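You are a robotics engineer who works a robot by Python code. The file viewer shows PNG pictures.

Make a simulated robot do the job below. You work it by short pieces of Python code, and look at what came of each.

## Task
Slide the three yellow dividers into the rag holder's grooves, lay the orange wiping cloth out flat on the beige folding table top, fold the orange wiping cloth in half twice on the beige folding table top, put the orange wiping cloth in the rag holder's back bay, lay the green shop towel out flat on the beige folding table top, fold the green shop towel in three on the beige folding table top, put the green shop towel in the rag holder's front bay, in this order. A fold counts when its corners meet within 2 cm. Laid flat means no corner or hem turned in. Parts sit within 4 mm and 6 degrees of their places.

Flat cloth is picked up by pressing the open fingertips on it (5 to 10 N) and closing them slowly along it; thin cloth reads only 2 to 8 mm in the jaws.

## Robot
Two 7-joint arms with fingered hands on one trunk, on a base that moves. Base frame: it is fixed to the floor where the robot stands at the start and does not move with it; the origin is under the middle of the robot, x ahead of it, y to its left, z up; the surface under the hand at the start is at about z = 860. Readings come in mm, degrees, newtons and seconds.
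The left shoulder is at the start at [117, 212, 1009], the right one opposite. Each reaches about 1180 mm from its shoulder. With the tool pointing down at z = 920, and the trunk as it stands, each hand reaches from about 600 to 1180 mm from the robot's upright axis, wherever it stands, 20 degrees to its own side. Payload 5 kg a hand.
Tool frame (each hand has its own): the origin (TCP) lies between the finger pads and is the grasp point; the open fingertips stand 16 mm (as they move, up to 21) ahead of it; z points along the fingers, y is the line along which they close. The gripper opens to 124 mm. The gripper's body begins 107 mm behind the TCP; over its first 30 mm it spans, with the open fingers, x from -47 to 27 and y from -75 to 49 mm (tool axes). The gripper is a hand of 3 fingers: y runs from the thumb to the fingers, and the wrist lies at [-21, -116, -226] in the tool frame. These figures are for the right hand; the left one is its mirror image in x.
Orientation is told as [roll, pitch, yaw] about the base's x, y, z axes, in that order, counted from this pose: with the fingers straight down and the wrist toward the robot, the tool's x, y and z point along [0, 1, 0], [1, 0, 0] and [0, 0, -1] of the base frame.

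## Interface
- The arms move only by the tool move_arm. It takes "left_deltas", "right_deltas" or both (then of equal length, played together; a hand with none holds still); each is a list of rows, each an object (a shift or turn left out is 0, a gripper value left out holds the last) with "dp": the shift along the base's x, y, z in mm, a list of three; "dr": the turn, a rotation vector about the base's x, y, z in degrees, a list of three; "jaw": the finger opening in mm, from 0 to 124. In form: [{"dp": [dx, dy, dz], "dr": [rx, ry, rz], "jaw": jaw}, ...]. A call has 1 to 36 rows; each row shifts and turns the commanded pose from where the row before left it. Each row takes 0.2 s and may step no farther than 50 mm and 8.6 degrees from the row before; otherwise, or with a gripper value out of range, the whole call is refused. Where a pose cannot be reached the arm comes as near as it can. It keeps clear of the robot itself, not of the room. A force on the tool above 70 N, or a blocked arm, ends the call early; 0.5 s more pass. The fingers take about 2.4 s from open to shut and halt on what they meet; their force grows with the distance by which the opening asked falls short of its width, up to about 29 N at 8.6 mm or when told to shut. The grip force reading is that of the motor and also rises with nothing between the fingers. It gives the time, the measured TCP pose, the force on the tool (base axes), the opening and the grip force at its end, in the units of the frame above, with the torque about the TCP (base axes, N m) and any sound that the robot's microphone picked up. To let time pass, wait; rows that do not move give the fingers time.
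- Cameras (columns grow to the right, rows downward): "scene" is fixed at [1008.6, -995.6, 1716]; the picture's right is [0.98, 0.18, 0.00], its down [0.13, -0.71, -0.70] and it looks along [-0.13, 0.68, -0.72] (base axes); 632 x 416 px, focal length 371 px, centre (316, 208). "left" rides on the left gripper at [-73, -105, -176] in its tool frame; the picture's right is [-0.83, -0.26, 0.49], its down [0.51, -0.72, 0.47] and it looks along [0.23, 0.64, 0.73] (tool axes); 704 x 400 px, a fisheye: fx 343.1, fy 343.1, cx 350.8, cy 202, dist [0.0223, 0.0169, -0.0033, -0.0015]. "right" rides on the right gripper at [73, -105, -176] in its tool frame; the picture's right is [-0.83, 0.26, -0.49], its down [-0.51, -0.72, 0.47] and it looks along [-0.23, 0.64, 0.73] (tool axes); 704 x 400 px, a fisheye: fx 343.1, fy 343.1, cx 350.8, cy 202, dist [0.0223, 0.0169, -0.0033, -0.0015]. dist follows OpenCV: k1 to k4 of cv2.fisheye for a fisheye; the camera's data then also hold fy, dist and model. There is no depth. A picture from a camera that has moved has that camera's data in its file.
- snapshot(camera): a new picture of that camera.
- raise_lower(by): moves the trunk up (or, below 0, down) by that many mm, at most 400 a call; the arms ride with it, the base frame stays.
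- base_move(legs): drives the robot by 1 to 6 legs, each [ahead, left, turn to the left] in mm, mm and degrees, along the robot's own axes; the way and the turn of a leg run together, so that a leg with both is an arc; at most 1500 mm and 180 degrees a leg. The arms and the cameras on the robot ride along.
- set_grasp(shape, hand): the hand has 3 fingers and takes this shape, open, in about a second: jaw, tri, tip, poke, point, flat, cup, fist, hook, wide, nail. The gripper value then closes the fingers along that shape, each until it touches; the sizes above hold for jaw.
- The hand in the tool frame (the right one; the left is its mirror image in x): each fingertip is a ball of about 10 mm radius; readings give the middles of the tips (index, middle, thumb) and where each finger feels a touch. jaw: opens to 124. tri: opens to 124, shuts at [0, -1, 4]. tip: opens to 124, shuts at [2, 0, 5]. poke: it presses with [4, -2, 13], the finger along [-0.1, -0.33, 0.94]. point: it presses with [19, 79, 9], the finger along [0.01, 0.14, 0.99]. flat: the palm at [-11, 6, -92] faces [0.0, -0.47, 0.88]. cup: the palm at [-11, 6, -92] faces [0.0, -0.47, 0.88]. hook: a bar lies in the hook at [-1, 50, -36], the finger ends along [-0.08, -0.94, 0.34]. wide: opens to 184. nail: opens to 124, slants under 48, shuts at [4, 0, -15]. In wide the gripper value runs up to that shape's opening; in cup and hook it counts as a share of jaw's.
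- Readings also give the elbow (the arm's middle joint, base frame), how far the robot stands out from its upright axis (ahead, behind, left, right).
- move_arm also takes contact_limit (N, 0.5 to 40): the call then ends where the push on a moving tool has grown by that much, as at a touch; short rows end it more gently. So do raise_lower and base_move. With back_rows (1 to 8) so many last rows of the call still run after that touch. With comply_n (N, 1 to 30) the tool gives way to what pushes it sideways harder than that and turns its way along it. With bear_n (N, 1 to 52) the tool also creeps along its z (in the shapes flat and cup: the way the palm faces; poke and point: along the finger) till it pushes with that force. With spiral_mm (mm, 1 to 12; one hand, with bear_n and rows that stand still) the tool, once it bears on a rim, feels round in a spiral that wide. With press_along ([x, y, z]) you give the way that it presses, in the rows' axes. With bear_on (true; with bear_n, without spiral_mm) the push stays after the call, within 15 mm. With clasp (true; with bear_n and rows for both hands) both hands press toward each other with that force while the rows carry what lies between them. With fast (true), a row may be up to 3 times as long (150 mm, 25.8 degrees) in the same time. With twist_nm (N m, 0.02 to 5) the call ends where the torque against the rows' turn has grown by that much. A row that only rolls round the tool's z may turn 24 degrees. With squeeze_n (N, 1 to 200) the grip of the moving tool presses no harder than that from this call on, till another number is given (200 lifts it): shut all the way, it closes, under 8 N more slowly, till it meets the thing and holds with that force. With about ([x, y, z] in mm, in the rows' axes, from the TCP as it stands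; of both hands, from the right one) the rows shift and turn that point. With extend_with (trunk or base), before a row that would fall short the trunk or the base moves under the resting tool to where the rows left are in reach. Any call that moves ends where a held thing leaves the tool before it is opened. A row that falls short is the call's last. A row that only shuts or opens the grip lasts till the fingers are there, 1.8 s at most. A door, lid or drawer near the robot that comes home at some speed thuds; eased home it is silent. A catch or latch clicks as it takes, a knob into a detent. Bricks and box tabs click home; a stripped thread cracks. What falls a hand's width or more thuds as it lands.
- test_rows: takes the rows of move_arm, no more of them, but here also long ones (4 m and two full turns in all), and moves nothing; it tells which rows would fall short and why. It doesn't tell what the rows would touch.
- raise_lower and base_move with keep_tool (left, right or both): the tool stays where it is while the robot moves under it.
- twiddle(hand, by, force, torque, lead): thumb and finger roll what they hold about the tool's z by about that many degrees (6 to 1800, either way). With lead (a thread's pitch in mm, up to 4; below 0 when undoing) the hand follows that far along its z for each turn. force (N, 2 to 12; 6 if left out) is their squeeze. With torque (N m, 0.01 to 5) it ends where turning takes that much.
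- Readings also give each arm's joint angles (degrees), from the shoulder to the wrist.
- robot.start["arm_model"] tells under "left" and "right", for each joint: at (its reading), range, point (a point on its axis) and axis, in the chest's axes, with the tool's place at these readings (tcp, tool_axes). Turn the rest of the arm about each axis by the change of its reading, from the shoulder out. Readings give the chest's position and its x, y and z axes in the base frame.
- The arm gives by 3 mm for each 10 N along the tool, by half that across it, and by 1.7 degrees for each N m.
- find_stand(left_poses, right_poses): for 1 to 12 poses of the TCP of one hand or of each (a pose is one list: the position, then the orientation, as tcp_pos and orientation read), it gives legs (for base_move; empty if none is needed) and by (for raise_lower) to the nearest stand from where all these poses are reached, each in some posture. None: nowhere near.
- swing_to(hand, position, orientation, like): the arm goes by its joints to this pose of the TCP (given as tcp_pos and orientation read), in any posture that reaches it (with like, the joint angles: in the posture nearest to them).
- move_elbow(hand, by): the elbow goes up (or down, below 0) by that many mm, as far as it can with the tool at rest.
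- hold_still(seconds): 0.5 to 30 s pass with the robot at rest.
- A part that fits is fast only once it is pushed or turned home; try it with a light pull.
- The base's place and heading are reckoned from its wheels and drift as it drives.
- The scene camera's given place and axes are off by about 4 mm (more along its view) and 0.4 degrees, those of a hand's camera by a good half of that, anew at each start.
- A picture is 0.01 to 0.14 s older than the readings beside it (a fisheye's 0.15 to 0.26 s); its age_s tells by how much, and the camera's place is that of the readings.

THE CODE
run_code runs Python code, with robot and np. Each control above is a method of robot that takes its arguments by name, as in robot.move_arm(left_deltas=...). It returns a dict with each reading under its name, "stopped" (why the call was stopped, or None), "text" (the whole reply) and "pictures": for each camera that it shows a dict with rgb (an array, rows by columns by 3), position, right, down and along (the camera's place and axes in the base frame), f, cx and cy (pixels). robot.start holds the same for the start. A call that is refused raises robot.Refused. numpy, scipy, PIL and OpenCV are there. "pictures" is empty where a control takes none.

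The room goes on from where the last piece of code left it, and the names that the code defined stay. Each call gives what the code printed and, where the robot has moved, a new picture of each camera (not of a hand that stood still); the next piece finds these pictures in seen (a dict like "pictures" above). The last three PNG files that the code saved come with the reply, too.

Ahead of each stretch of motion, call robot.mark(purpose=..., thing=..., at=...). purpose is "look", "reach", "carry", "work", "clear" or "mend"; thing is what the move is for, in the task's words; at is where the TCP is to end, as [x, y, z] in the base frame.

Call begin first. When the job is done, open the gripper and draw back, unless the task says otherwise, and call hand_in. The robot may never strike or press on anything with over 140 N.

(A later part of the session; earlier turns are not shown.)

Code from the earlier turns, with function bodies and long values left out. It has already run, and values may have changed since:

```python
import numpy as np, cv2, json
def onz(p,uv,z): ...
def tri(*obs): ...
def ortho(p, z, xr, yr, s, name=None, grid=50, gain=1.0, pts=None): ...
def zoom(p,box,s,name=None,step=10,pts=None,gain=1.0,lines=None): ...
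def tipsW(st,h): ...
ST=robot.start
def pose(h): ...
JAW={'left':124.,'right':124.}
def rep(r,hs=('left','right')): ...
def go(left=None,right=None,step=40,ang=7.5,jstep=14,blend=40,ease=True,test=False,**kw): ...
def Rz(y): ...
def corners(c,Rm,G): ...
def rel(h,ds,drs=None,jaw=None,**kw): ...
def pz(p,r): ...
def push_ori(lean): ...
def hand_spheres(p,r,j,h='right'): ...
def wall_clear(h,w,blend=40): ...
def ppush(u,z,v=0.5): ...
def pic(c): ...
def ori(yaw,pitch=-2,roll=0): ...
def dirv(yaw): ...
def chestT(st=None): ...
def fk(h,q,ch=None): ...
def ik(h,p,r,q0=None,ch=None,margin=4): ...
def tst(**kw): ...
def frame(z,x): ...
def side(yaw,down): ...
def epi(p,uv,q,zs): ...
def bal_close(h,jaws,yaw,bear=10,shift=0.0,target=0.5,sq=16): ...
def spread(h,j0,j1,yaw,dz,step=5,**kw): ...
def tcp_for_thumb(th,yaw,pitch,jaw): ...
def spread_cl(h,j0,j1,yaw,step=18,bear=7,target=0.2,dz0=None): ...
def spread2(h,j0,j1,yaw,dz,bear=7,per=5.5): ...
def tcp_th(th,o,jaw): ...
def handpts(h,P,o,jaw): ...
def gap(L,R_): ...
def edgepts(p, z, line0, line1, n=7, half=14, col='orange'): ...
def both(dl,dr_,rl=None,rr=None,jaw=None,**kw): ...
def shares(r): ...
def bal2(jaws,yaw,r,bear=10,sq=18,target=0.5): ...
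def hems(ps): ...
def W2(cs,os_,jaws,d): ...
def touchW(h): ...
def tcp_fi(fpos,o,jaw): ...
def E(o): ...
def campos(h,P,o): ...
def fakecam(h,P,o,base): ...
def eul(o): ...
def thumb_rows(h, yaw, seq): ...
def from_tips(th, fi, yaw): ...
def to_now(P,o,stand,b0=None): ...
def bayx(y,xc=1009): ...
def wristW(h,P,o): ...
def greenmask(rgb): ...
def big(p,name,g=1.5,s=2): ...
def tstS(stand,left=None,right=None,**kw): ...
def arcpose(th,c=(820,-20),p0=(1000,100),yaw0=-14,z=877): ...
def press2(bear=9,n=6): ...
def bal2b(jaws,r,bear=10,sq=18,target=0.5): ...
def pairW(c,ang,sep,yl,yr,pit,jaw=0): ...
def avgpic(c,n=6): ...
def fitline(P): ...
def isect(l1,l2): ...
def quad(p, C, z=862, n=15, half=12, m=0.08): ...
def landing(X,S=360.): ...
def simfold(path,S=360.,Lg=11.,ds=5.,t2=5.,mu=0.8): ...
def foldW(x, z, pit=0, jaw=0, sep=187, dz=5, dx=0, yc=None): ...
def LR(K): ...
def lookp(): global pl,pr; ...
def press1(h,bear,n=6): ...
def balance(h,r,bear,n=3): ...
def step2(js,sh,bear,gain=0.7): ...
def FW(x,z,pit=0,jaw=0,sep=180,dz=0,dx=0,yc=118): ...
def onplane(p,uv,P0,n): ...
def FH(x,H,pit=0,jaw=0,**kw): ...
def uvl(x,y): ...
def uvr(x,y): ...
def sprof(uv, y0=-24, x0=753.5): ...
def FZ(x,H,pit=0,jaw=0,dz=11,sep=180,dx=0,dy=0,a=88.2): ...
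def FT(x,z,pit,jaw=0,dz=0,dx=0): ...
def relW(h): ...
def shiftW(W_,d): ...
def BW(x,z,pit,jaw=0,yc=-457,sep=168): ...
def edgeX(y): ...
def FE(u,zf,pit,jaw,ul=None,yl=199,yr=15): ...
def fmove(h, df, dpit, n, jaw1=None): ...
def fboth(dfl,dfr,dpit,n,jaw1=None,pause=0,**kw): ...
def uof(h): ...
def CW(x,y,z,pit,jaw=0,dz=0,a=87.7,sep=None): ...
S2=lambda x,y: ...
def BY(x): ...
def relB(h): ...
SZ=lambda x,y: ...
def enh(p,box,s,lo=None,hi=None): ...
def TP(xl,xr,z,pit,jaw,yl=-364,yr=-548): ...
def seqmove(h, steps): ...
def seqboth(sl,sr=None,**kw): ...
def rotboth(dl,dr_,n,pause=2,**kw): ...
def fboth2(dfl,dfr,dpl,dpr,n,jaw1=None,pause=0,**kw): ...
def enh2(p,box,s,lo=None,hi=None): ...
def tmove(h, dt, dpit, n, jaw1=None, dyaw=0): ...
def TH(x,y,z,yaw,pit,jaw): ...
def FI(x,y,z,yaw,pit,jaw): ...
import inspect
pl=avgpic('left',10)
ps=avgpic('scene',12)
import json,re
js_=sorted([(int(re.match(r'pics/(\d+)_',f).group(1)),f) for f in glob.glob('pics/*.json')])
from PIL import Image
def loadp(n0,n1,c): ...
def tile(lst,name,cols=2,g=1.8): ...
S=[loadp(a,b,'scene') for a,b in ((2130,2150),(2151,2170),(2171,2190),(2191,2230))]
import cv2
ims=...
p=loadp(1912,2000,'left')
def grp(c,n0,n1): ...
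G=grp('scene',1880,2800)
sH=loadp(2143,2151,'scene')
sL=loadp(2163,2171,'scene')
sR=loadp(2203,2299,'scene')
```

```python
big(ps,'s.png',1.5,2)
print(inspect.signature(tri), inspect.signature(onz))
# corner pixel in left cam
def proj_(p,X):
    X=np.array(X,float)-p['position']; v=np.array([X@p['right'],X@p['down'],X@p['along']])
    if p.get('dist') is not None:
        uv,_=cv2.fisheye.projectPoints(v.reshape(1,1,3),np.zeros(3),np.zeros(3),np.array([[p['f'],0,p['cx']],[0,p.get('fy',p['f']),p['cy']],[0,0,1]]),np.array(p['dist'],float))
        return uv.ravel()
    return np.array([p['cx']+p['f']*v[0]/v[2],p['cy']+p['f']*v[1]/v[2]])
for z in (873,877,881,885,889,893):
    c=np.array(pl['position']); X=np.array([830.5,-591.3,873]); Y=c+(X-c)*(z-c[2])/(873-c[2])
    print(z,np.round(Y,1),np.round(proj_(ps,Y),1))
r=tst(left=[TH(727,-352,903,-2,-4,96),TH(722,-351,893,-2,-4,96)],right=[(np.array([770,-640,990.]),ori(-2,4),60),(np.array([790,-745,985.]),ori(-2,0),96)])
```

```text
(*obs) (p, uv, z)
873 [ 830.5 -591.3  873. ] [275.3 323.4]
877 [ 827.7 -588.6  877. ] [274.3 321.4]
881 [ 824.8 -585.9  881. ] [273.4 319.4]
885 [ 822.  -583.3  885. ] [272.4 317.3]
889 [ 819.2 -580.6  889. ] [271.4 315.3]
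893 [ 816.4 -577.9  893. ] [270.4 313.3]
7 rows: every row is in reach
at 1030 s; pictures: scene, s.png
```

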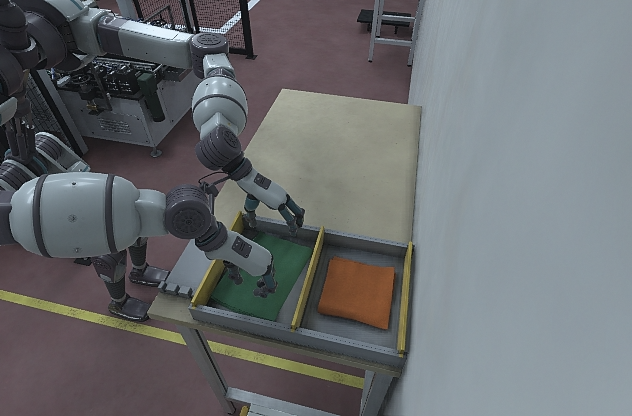

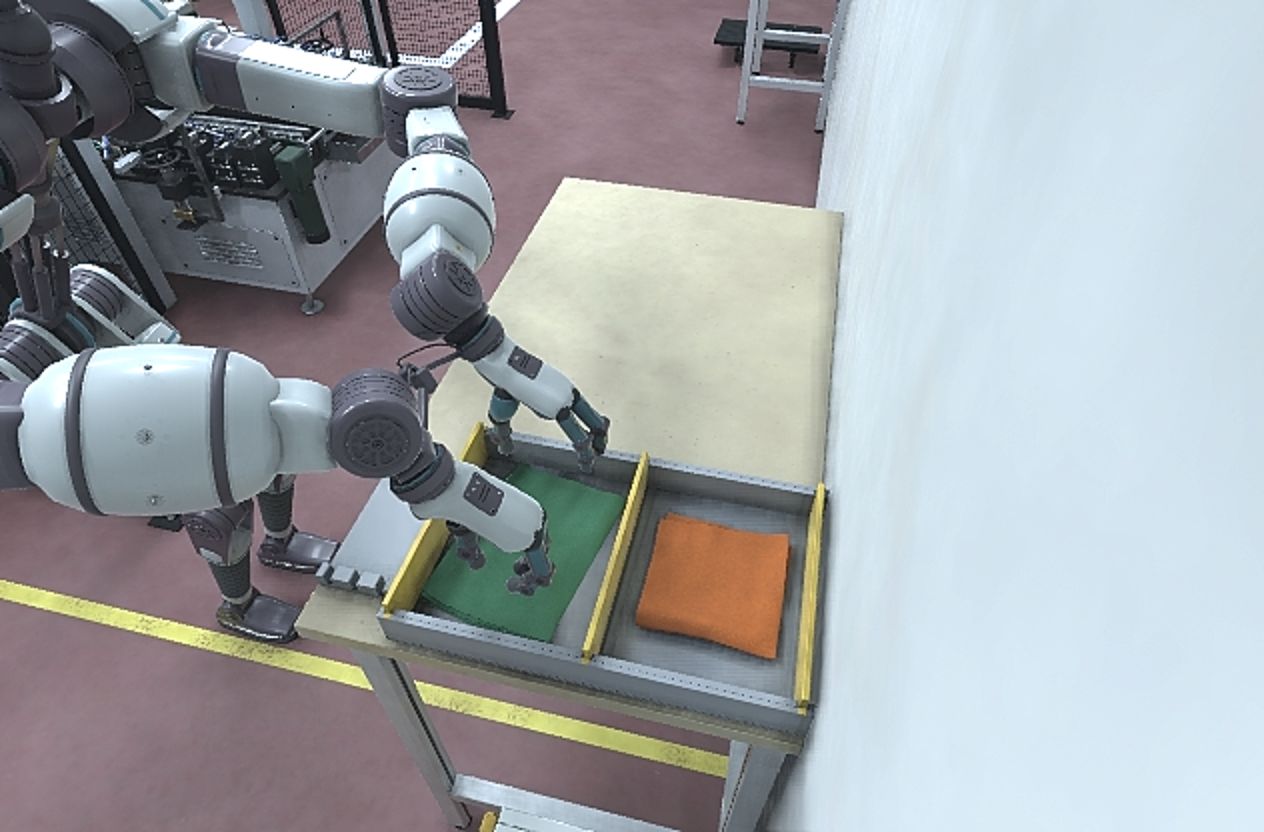

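```python
robot.mark(purpose='mend',thing='green shop towel',at=[780,-353,901])
r=go(left=[TH(728,-351,925,-2,-4,96),TH(726,-350,896,-2,-4,96)],right=[(np.array([770,-640,992.]),ori(-2,4),60),(np.array([790,-745,985.]),ori(-2,0),96)],step=28)
rep(r)
print(np.round(tipsW(ST,'left'),1))
pl=avgpic('left',6); pr=avgpic('right',10); ps=avgpic('scene',8)
ortho(pl,877,(660,780),(-420,-305),7,'l.png',grid=20,gain=2.2)
ortho(pr,873,(630,860),(-615,-520),5.5,'r.png',grid=20,gain=2.3)
zoom(ps,(195,215,325,330),9,'s.png',step=10,gain=2.2)
```

```text
left [783.8, -353.2, 905.1] [0.1, -3.8, -2.2] F [-0.1, -0.2, -0.3] T [-0.01, 0.0, 0.01] w 96.3 g 0.0
right [790.4, -744.3, 985.3] [0.4, -0.1, -1.9] F [0.4, 0.2, 0.5] T [-0.01, 0.0, 0.01] w 72.9 g 0.0
  | left joints allow a turn about the tool's z of: [110.0, -80.0] / right joints allow a turn about the tool's z of: [130.0, 0.0] / stops so far: 1
left [783.8, -353.2, 905.1] [0.1, -3.8, -2.2] F [-0.1, -0.2, -0.3] T [-0.01, 0.0, 0.01] w 96.3 g 0.0
right [790.4, -744.3, 985.3] [0.4, -0.1, -1.9] F [0.4, 0.2, 0.5] T [-0.01, 0.0, 0.01] w 72.9 g 0.0
  | left joints allow a turn about the tool's z of: [110.0, -80.0] / right joints allow a turn about the tool's z of: [130.0, 0.0] / stops so far: 1
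[[ 841.5 -364.2  904.2]
 [ 842.6 -340.5  903.8]
 [ 725.8 -350.9  898.2]]
at 1033 s; pictures: scene, right, left, l.png, r.png, s.png
```

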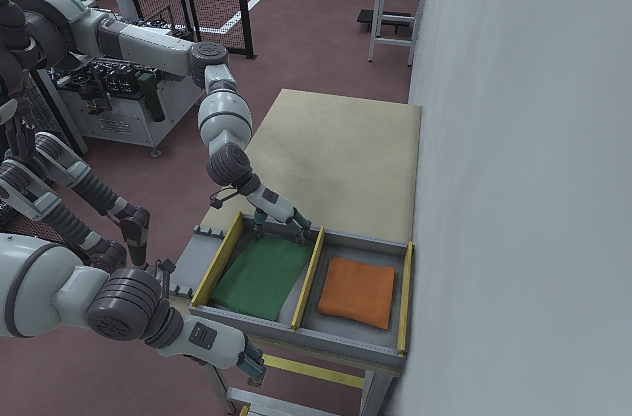

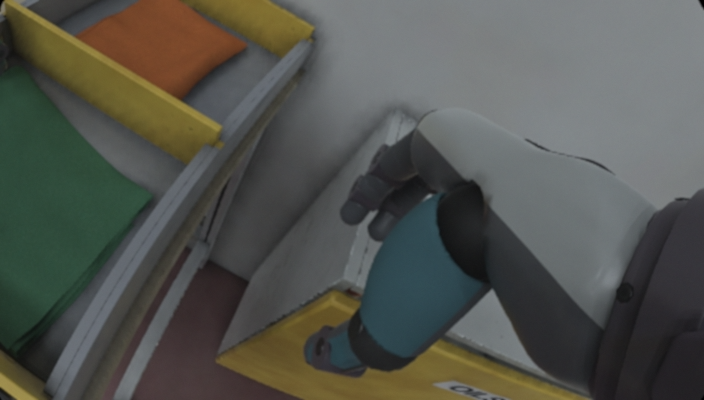

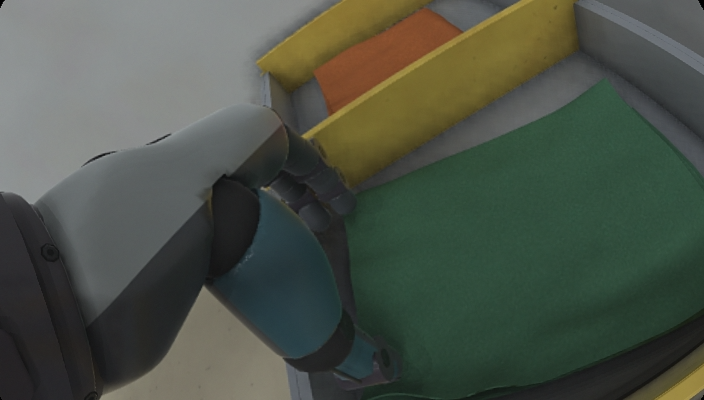

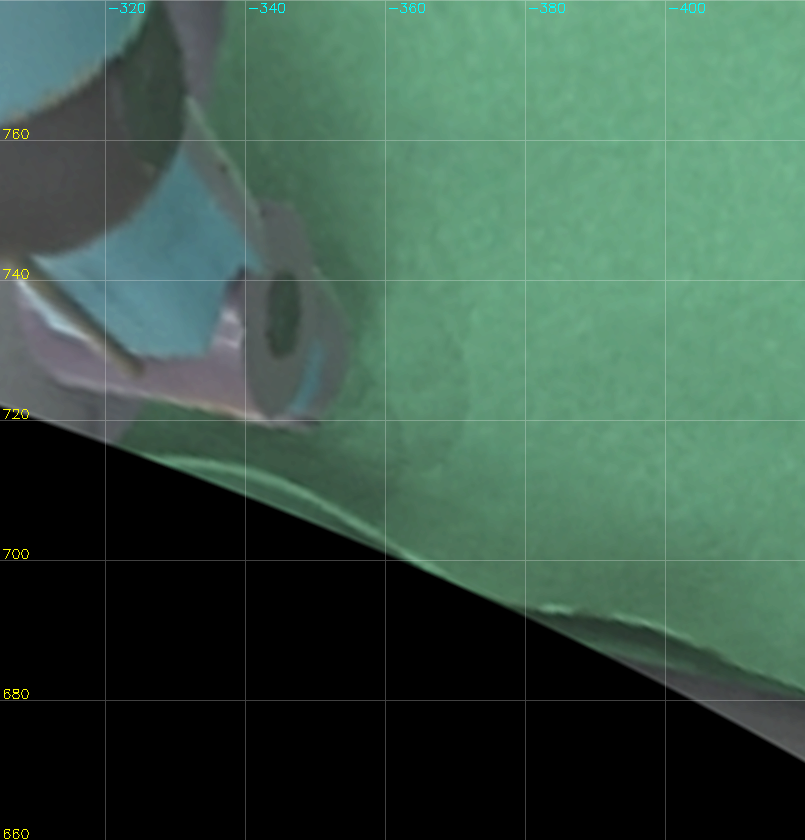

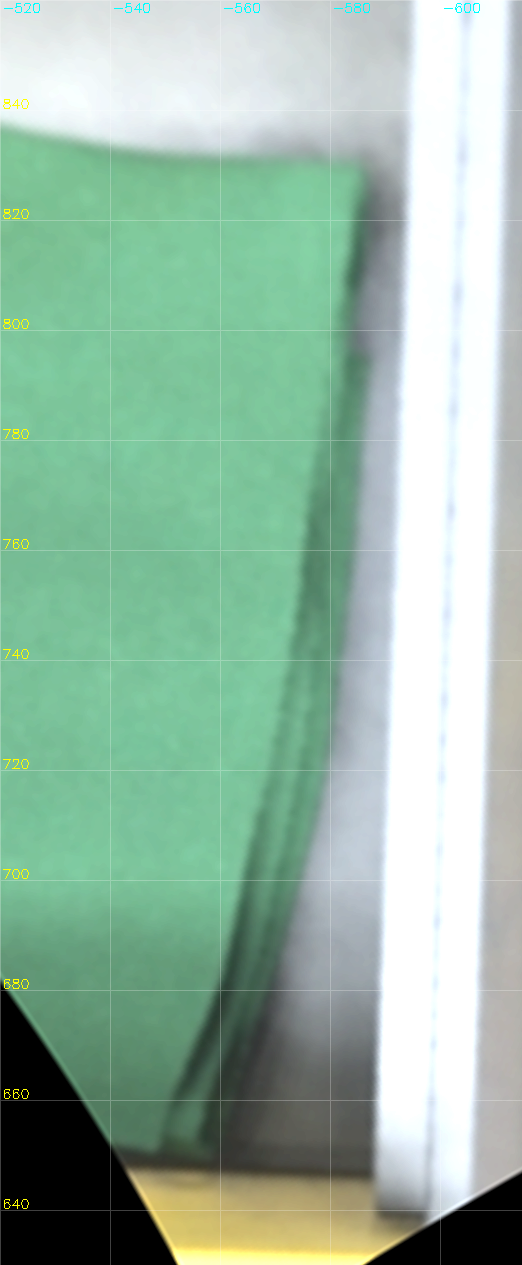

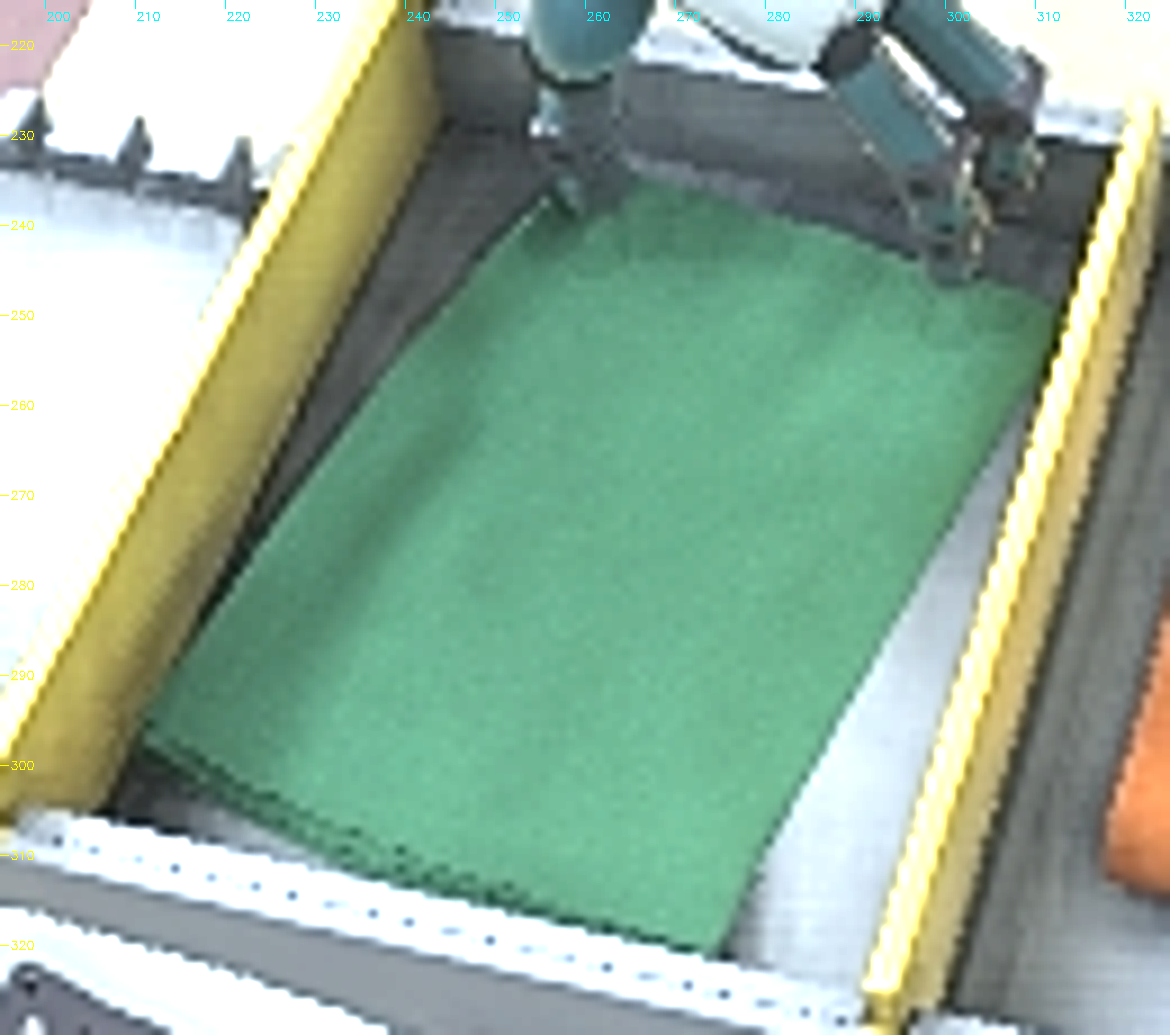

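```python
prS=pr; plS=pl; psS=ps
sT=loadp(1954,2003,'scene')
zoom(sT,(225,135,310,215),13,'a.png',step=5,gain=2.0)
ortho(prS,871,(740,850),(-610,-555),11,'b.png',grid=10,gain=2.6)
pT_=loadp(1912,2003,'left'); 
ortho(pT_,866,(560,800),(-60,80),4.5,'c.png',grid=20,gain=1.8)
```

```text
at 1033 s; pictures: a.png, b.png, c.png
```

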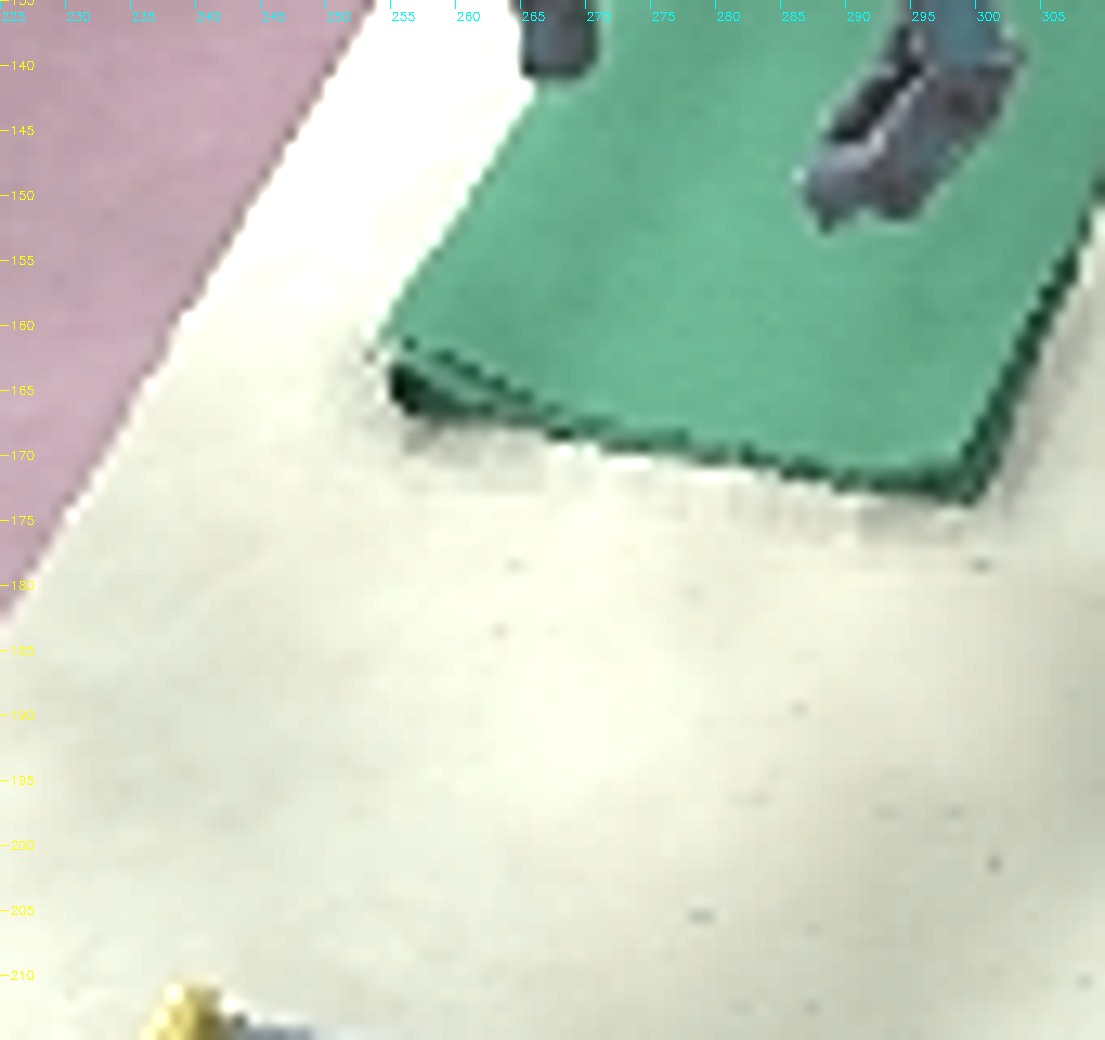

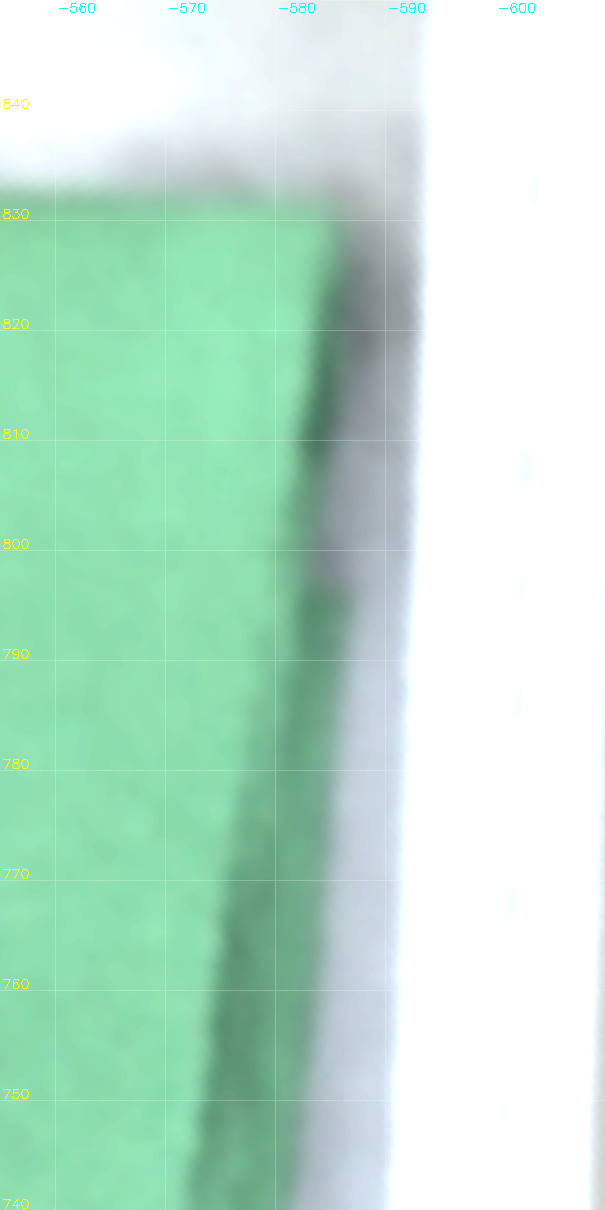

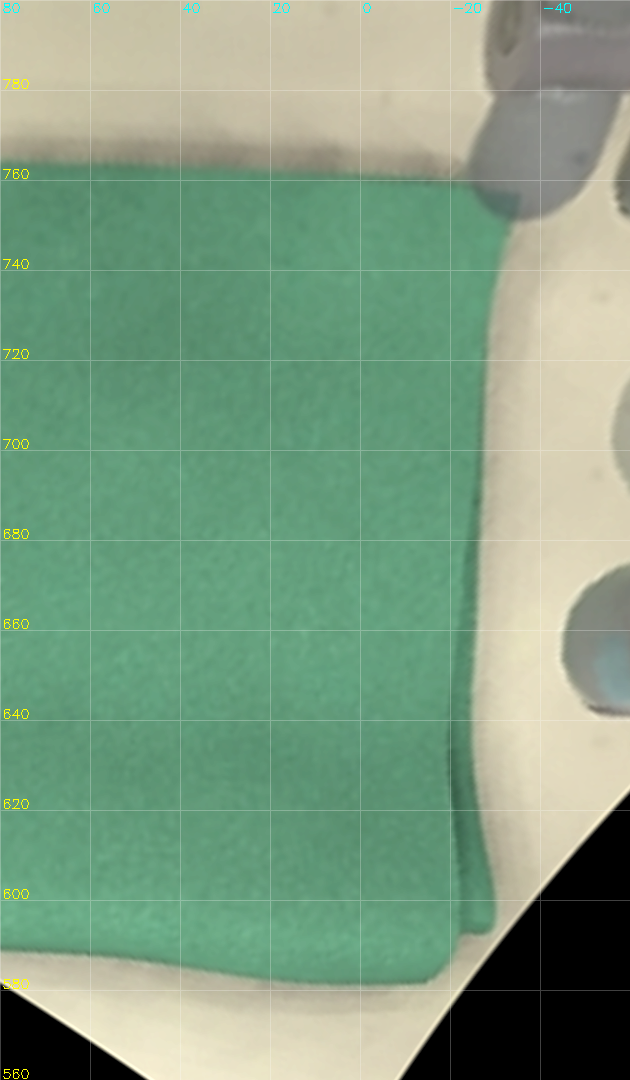

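```python
robot.mark(purpose='mend',thing='green shop towel',at=[764,-351,888])
r=rel('left',[[-5,1,-6],[-5,1,-4],[-4,1,-3],[-3,0,-2],[-1,0,-2],[0,0,-1.5],[0,0,-1.5]],contact_limit=3)
rep(r,('left',)); print(r['stopped'])
print(np.round(tipsW(ST,'left'),1))
pl=avgpic('left',6); pr=avgpic('right',6); ps=avgpic('scene',8)
ortho(pl,877,(660,780),(-420,-305),7,'l.png',grid=20,gain=2.2)
zoom(ps,(195,215,325,330),9,'s.png',step=10,gain=2.2)
```

```text
STOPPED: stopped in row 7 (left hand): the force on the tool changed by as much as was asked; the commanded pose now lies on the row's line, as far along as the tool got
left [764.5, -350.9, 888.4] [0.1, -3.5, -2.2] F [0.0, 0.4, 0.7] T [0.0, 0.1, -0.04] w 96.1 g 0.1
  | left joints allow a turn about the tool's z of: [120.0, -90.0] / stops so far: 1 / stopped in row 7 (left hand): the force on the tool changed by as much as was asked; the commanded pose now lies on the row's line, as far along as the tool got
STOPPED: stopped in row 7 (left hand): the force on the tool changed by as much as was asked; the commanded pose now lies on the row's line, as far along as the tool got
left [764.5, -350.9, 888.4] [0.1, -3.5, -2.2] F [0.0, 0.4, 0.7] T [0.0, 0.1, -0.04] w 96.1 g 0.1
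  | left joints allow a turn about the tool's z of: [120.0, -90.0] / stops so far: 1 / stopped in row 7 (left hand): the force on the tool changed by as much as was asked; the commanded pose now lies on the row's line, as far along as the tool got
stopped in row 7 (left hand): the force on the tool changed by as much as was asked; the commanded pose now lies on the row's line, as far along as the tool got
[[ 822.2 -361.9  887.2]
 [ 823.3 -338.2  886.8]
 [ 706.4 -348.6  881.8]]
at 1035 s; pictures: scene, right, left, l.png, s.png
```

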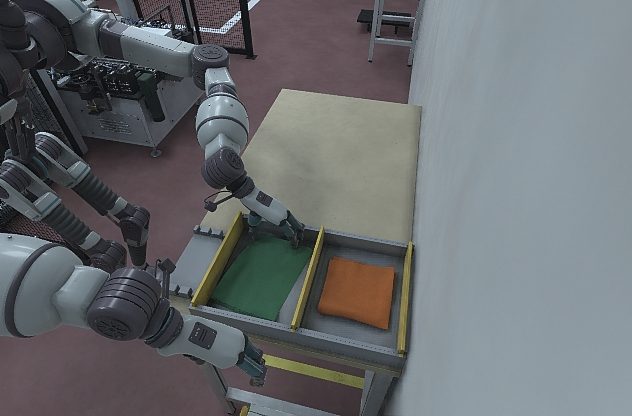

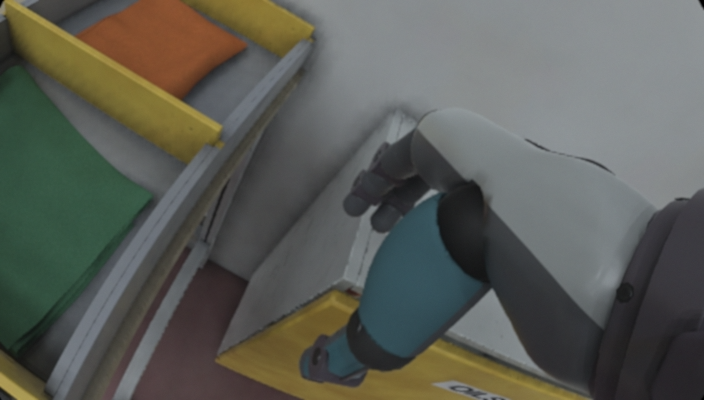

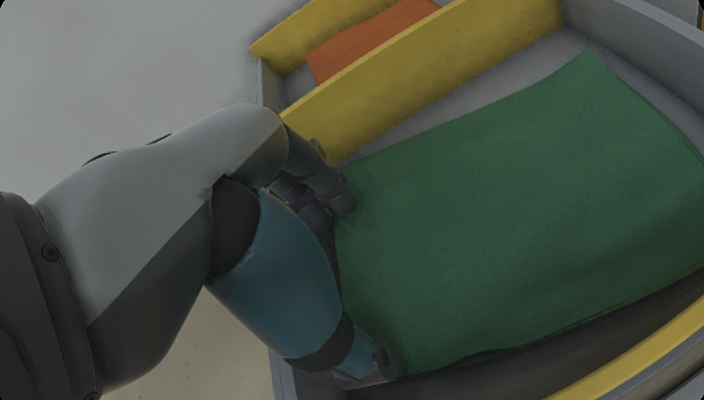

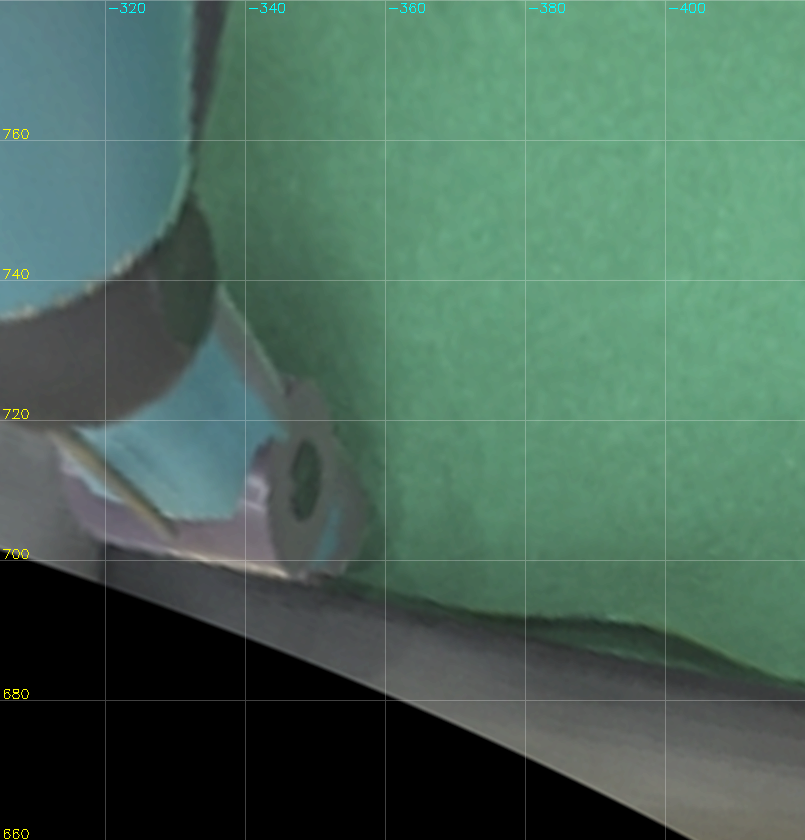

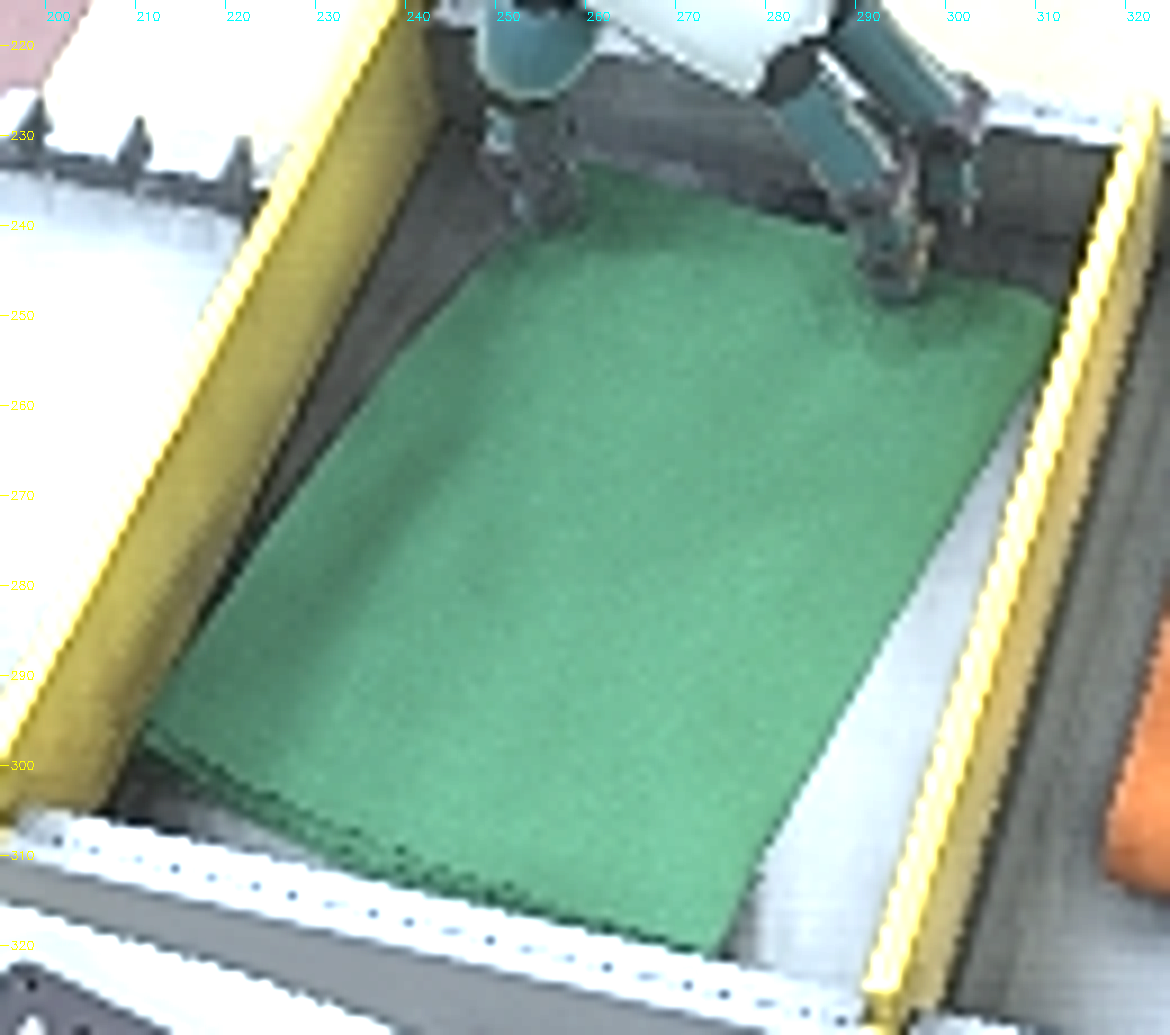

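```python
robot.mark(purpose='clear',thing='green shop towel',at=[825,-180,965])
r=go(left=[(np.array([765,-352,915.]),ori(-2,-3.5),96),(np.array([772,-345,965.]),ori(-2,-3),96),(np.array([825,-180,965.]),ori(-2,-2),96)],step=32,blend=25)
print(np.round(tipsW(ST,'left'),1))
pl=avgpic('left',10); pr=avgpic('right',6); ps=avgpic('scene',8)
print(pl['position'])
ortho(pl,873,(670,900),(-400,-305),5.2,'l.png',grid=20,gain=2.4)
zoom(ps,(195,215,325,330),9,'s.png',step=10,gain=2.2)
```

```text
left [823.3, -175.9, 962.8] [-0.4, -2.7, -2.4] F [0.1, 0.0, -0.9] T [-0.01, 0.01, 0.0] w 96.0 g 0.0
  | left joints allow a turn about the tool's z of: [110.0, -110.0] / stops so far: 1
[[ 880.9 -187.2  960.9]
 [ 882.2 -163.5  960.2]
 [ 765.2 -173.4  957.1]]
[ 712.1 -241.8 1132.1]
at 1037 s; pictures: scene, left, l.png, s.png
```

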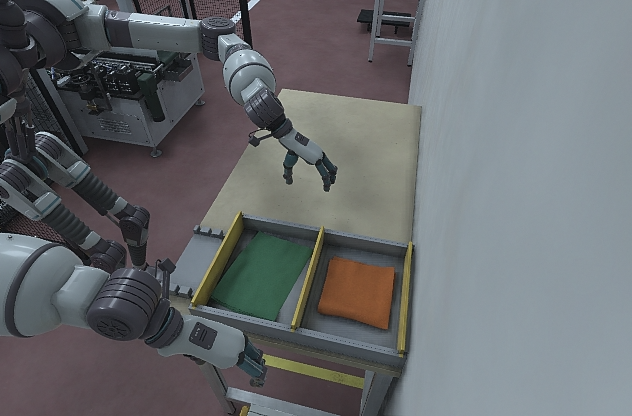

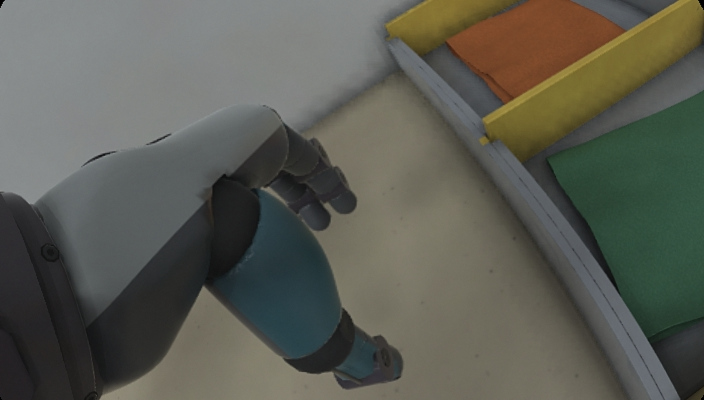

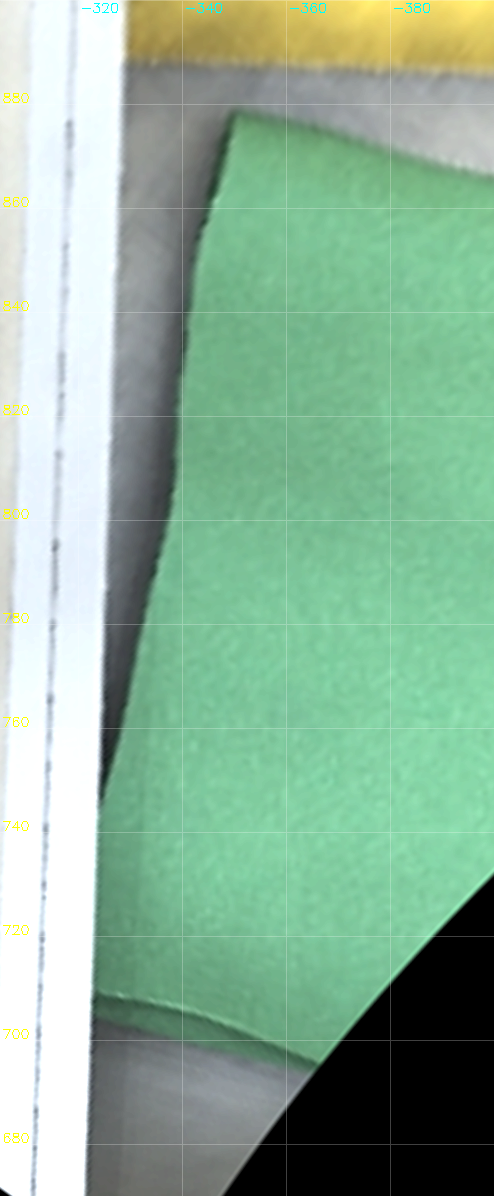

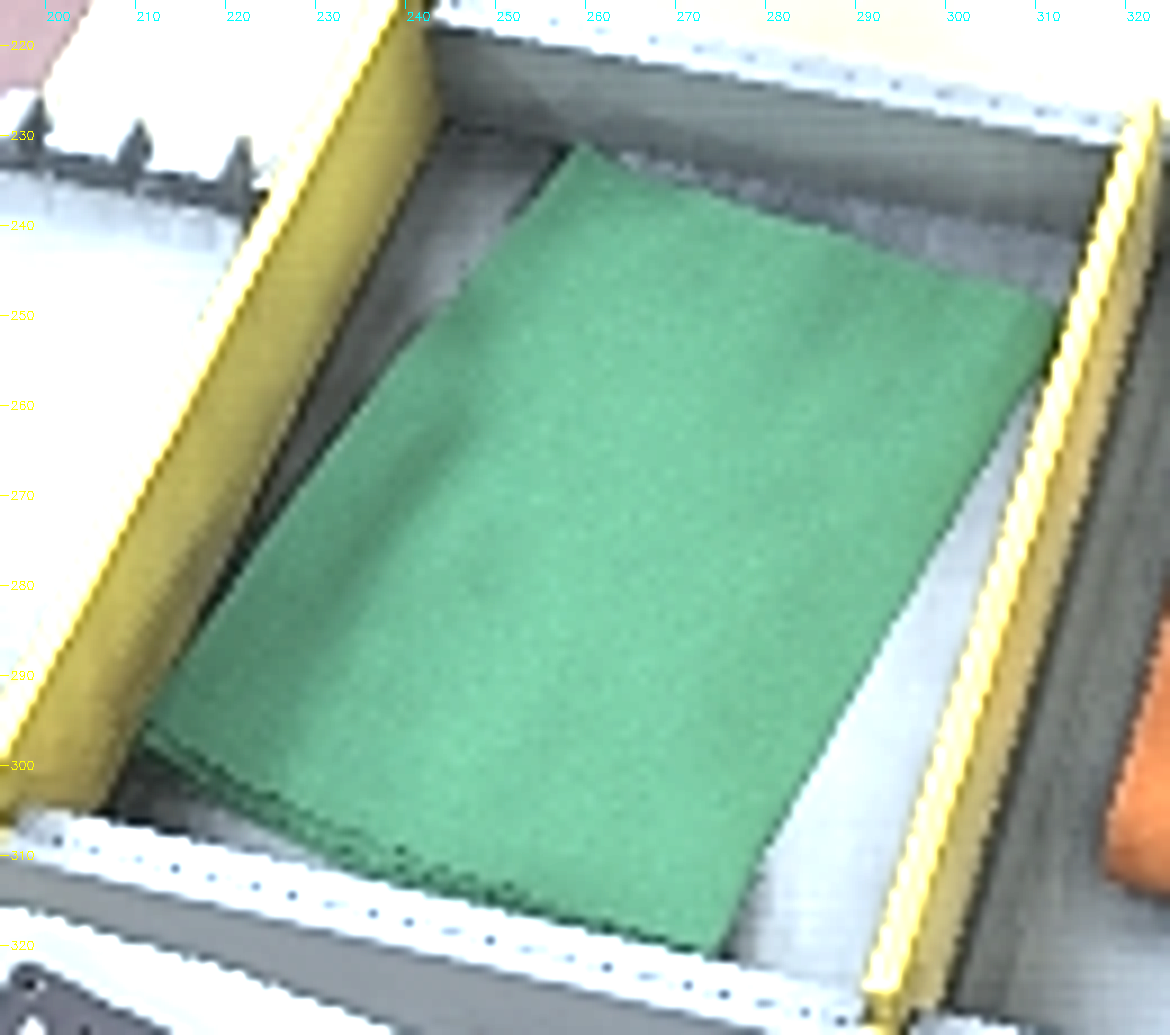

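```python
r=robot.hold_still(seconds=0.5) if False else None
pR_,oR_=pose('right'); tw=tipsW(ST,'right')
tl=oR_.inv().apply(tw-pR_); print(np.round(tl,1), JAW)
def MF(x,y,z,yaw,pit,roll,jaw=96):
    o=ori(yaw,pit,roll); return (np.array([x,y,z],float)-o.apply(tl[1]),o,jaw)
w=MF(823,-577,881,-2,12,12); print(w[0], np.round(w[0]+w[1].apply(tl),1))
r=tst(right=[MF(835,-640,985,-2,8,8),MF(824,-577,950,-2,12,12),MF(823,-577,881,-2,12,12),MF(803,-574,881,-2,12,12)])
print(ST.get('right_joints') if isinstance(ST,dict) else None)
print([k for k in ST.keys()])
```

```text
[[ 56.7   9.7  -5.2]
 [ 55.9 -16.4  -4.9]
 [-59.1   0.6  -4.1]] {'left': 96.0, 'right': 96.0}
[ 770.6 -560.1  900.6] [[ 825.7 -551.5  885.9]
 [ 823.  -577.   881. ]
 [ 712.1 -556.7  909.1]]
9 rows: every row is in reach
None
['stopped', 'text', 'clock', 'left_tcp_pos', 'left_orientation', 'left_force', 'left_ft_torque', 'left_width', 'left_grasp_force', 'left_shape', 'left_fingertips', 'left_joint angles', 'left_elbow', 'right_tcp_pos', 'right_orientation', 'right_force', 'right_ft_torque', 'right_width', 'right_grasp_force', 'right_shape', 'right_fingertips', 'right_joint angles', 'right_elbow', "left joints allow a turn about the tool's z of", 'trunk travel left (down, up)', 'robot x, y, heading', 'stands out', 'chest position', 'chest axes', 'stops so far', 'pictures']
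at 1037 s; pictures: scene
```

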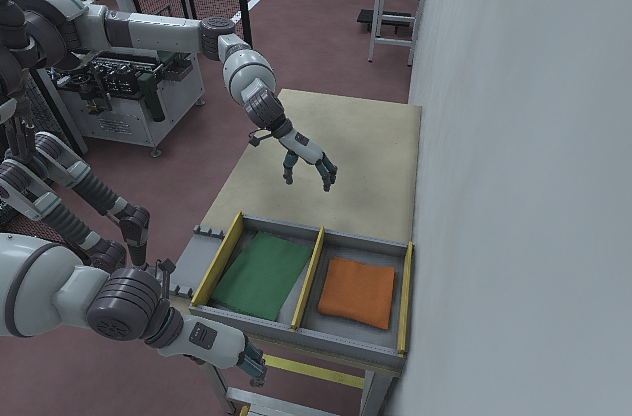

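```python
robot.mark(purpose='mend',thing='green shop towel',at=[768,-560,915])
r=go(right=[MF(830,-610,978,-2,9,9),MF(821,-577,955,-2,12,12),MF(820.5,-577,896,-2,12,12)],step=28,blend=25)
print(np.round(tipsW(ST,'right'),1))
pl=avgpic('left',4); pr=avgpic('right',6); ps=avgpic('scene',8)
print(pr['position'])
ortho(pr,873,(630,900),(-615,-460),4.2,'r.png',grid=20,gain=2.2)
zoom(ps,(195,215,325,340),8,'s.png',step=10,gain=2.2)
```

```text
right [767.0, -560.4, 916.4] [11.8, 11.8, -2.3] F [0.3, -0.1, -0.7] T [0.0, 0.0, 0.01] w 97.7 g 0.1
  | right joints allow a turn about the tool's z of: [130.0, -10.0] / stops so far: 1
[[ 823.6 -552.8  901. ]
 [ 819.4 -577.6  897. ]
 [ 708.5 -556.6  924.7]]
[ 704.9 -525.  1121.7]
at 1040 s; pictures: scene, right, r.png, s.png
```

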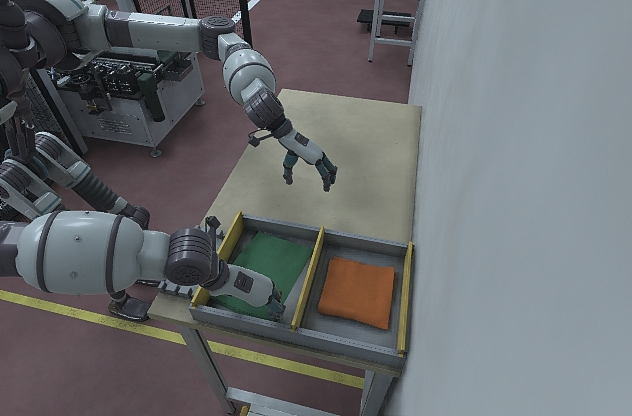

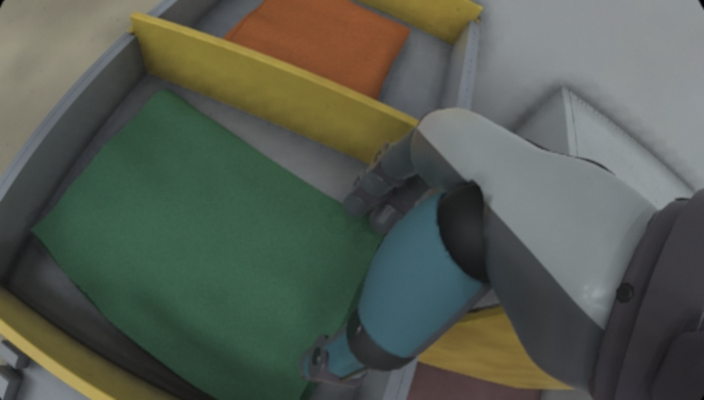

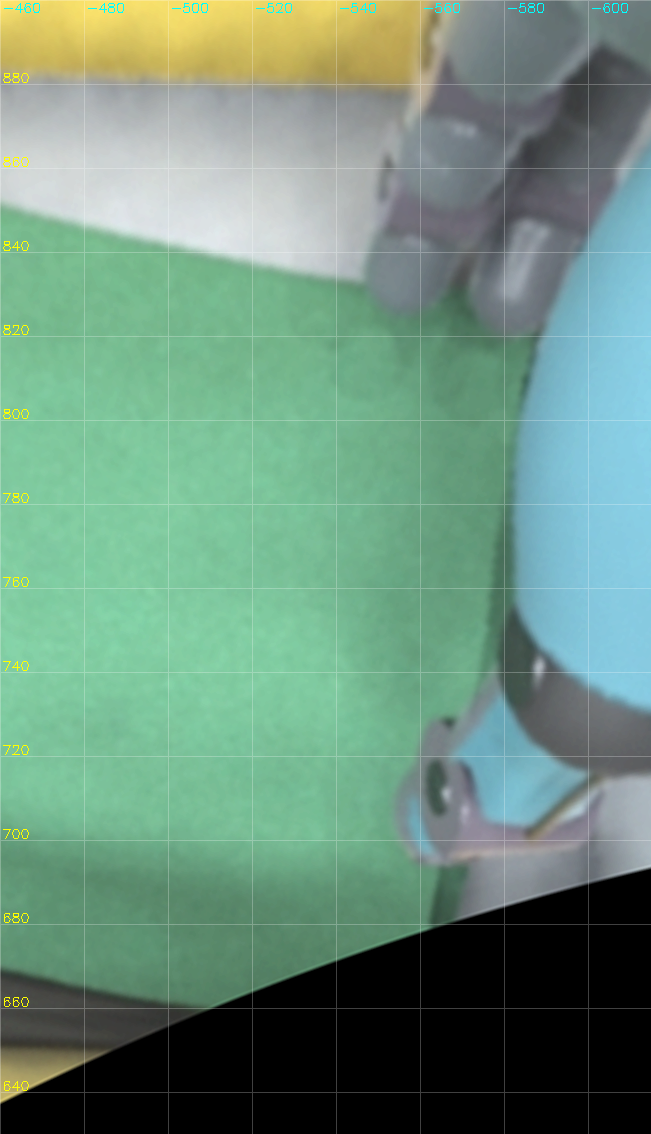

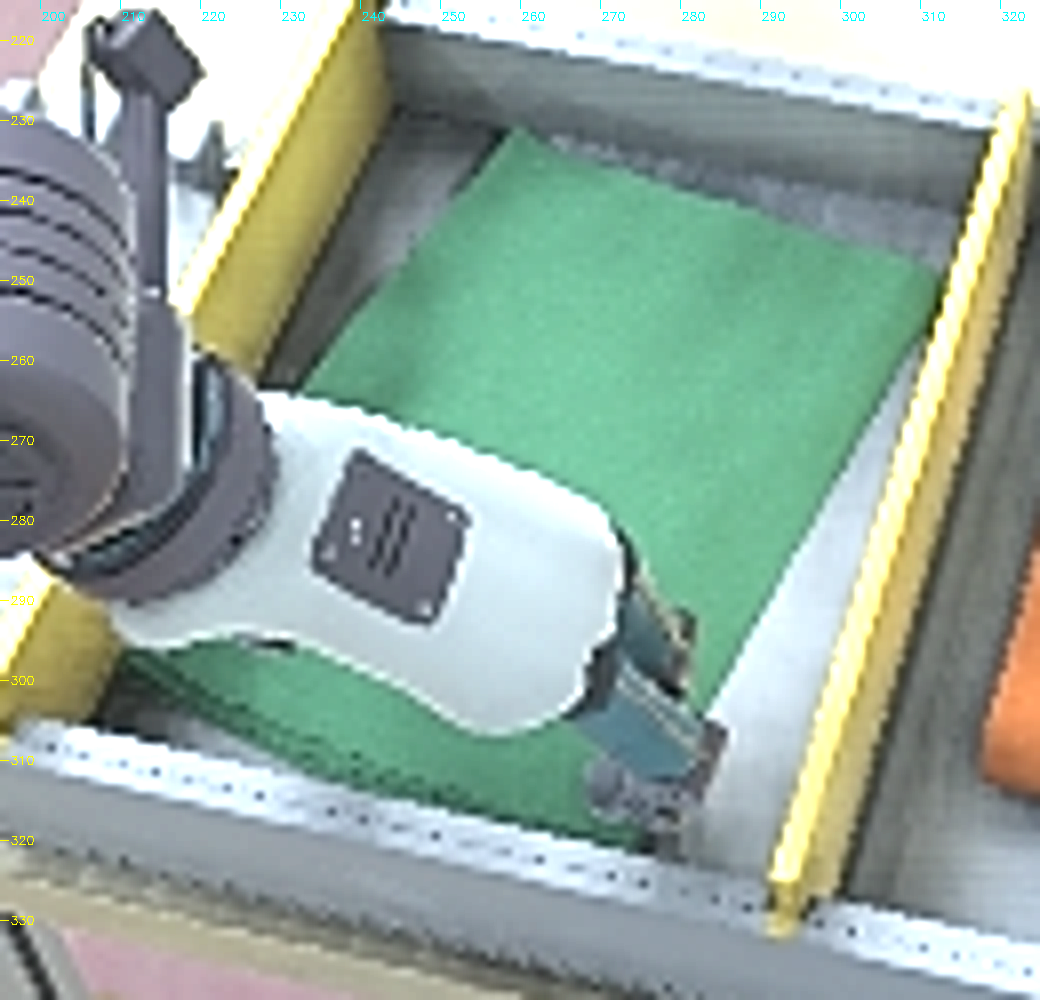

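```python
robot.mark(purpose='mend',thing='green shop towel',at=[768,-560,899])
r=rel('right',[[0.5,0.5,-6],[0.5,0,-5],[0,0,-3],[0,0,-2],[0,0,-1.5],[0,0,-1.5],[0,0,-1.5]],contact_limit=2.5)
print(np.round(tipsW(ST,'right'),1)); print(r['text'][-600:])
pr=avgpic('right',6); ps=avgpic('scene',6)
ortho(pr,873,(630,900),(-615,-460),4.2,'r.png',grid=20,gain=2.2)
zoom(ps,(195,215,325,340),8,'s.png',step=10,gain=2.2)
```

```text
STOPPED: stopped in row 7 (right hand): the force on the tool changed by as much as was asked; the commanded pose now lies on the row's line, as far along as the tool got
right [767.9, -560.4, 900.0] [11.7, 11.7, -2.2] F [0.0, 1.1, 1.3] T [-0.01, -0.09, 0.02] w 97.5 g 0.1
  | right joints allow a turn about the tool's z of: [130.0, -10.0] / stops so far: 1 / stopped in row 7 (right hand): the force on the tool changed by as much as was asked; the commanded pose now lies on the row's line, as far along as the tool got
[[ 824.5 -552.7  884.7]
 [ 820.4 -577.5  880.7]
 [ 709.3 -556.7  908.2]]
oint angles: [117.0, 55.0, -110.6, 76.5, -85.6, 44.8, -151.5]
right_elbow: [287.3, -739.5, 1266.1]
right joints allow a turn about the tool's z of: [130.0, -10.0]
trunk travel left (down, up): [-460.0, 103.0]
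robot x, y, heading: [-80.8, -156.1, 0.2]
stands out: [994.0, 260.0, 440.0, 669.0]
chest position: [-32.7, -155.8, 1275.7]
chest axes: [[0.9089, 0.0028, -0.4171], [-0.0031, 1.0, -0.0001], [0.4171, 0.0014, 0.9089]]
stops so far: 1
stopped in row 7 (right hand): the force on the tool changed by as much as was asked; the commanded pose now lies on the row's line, as far along as the tool got
at 1042 s; pictures: scene, right, r.png, s.png
```

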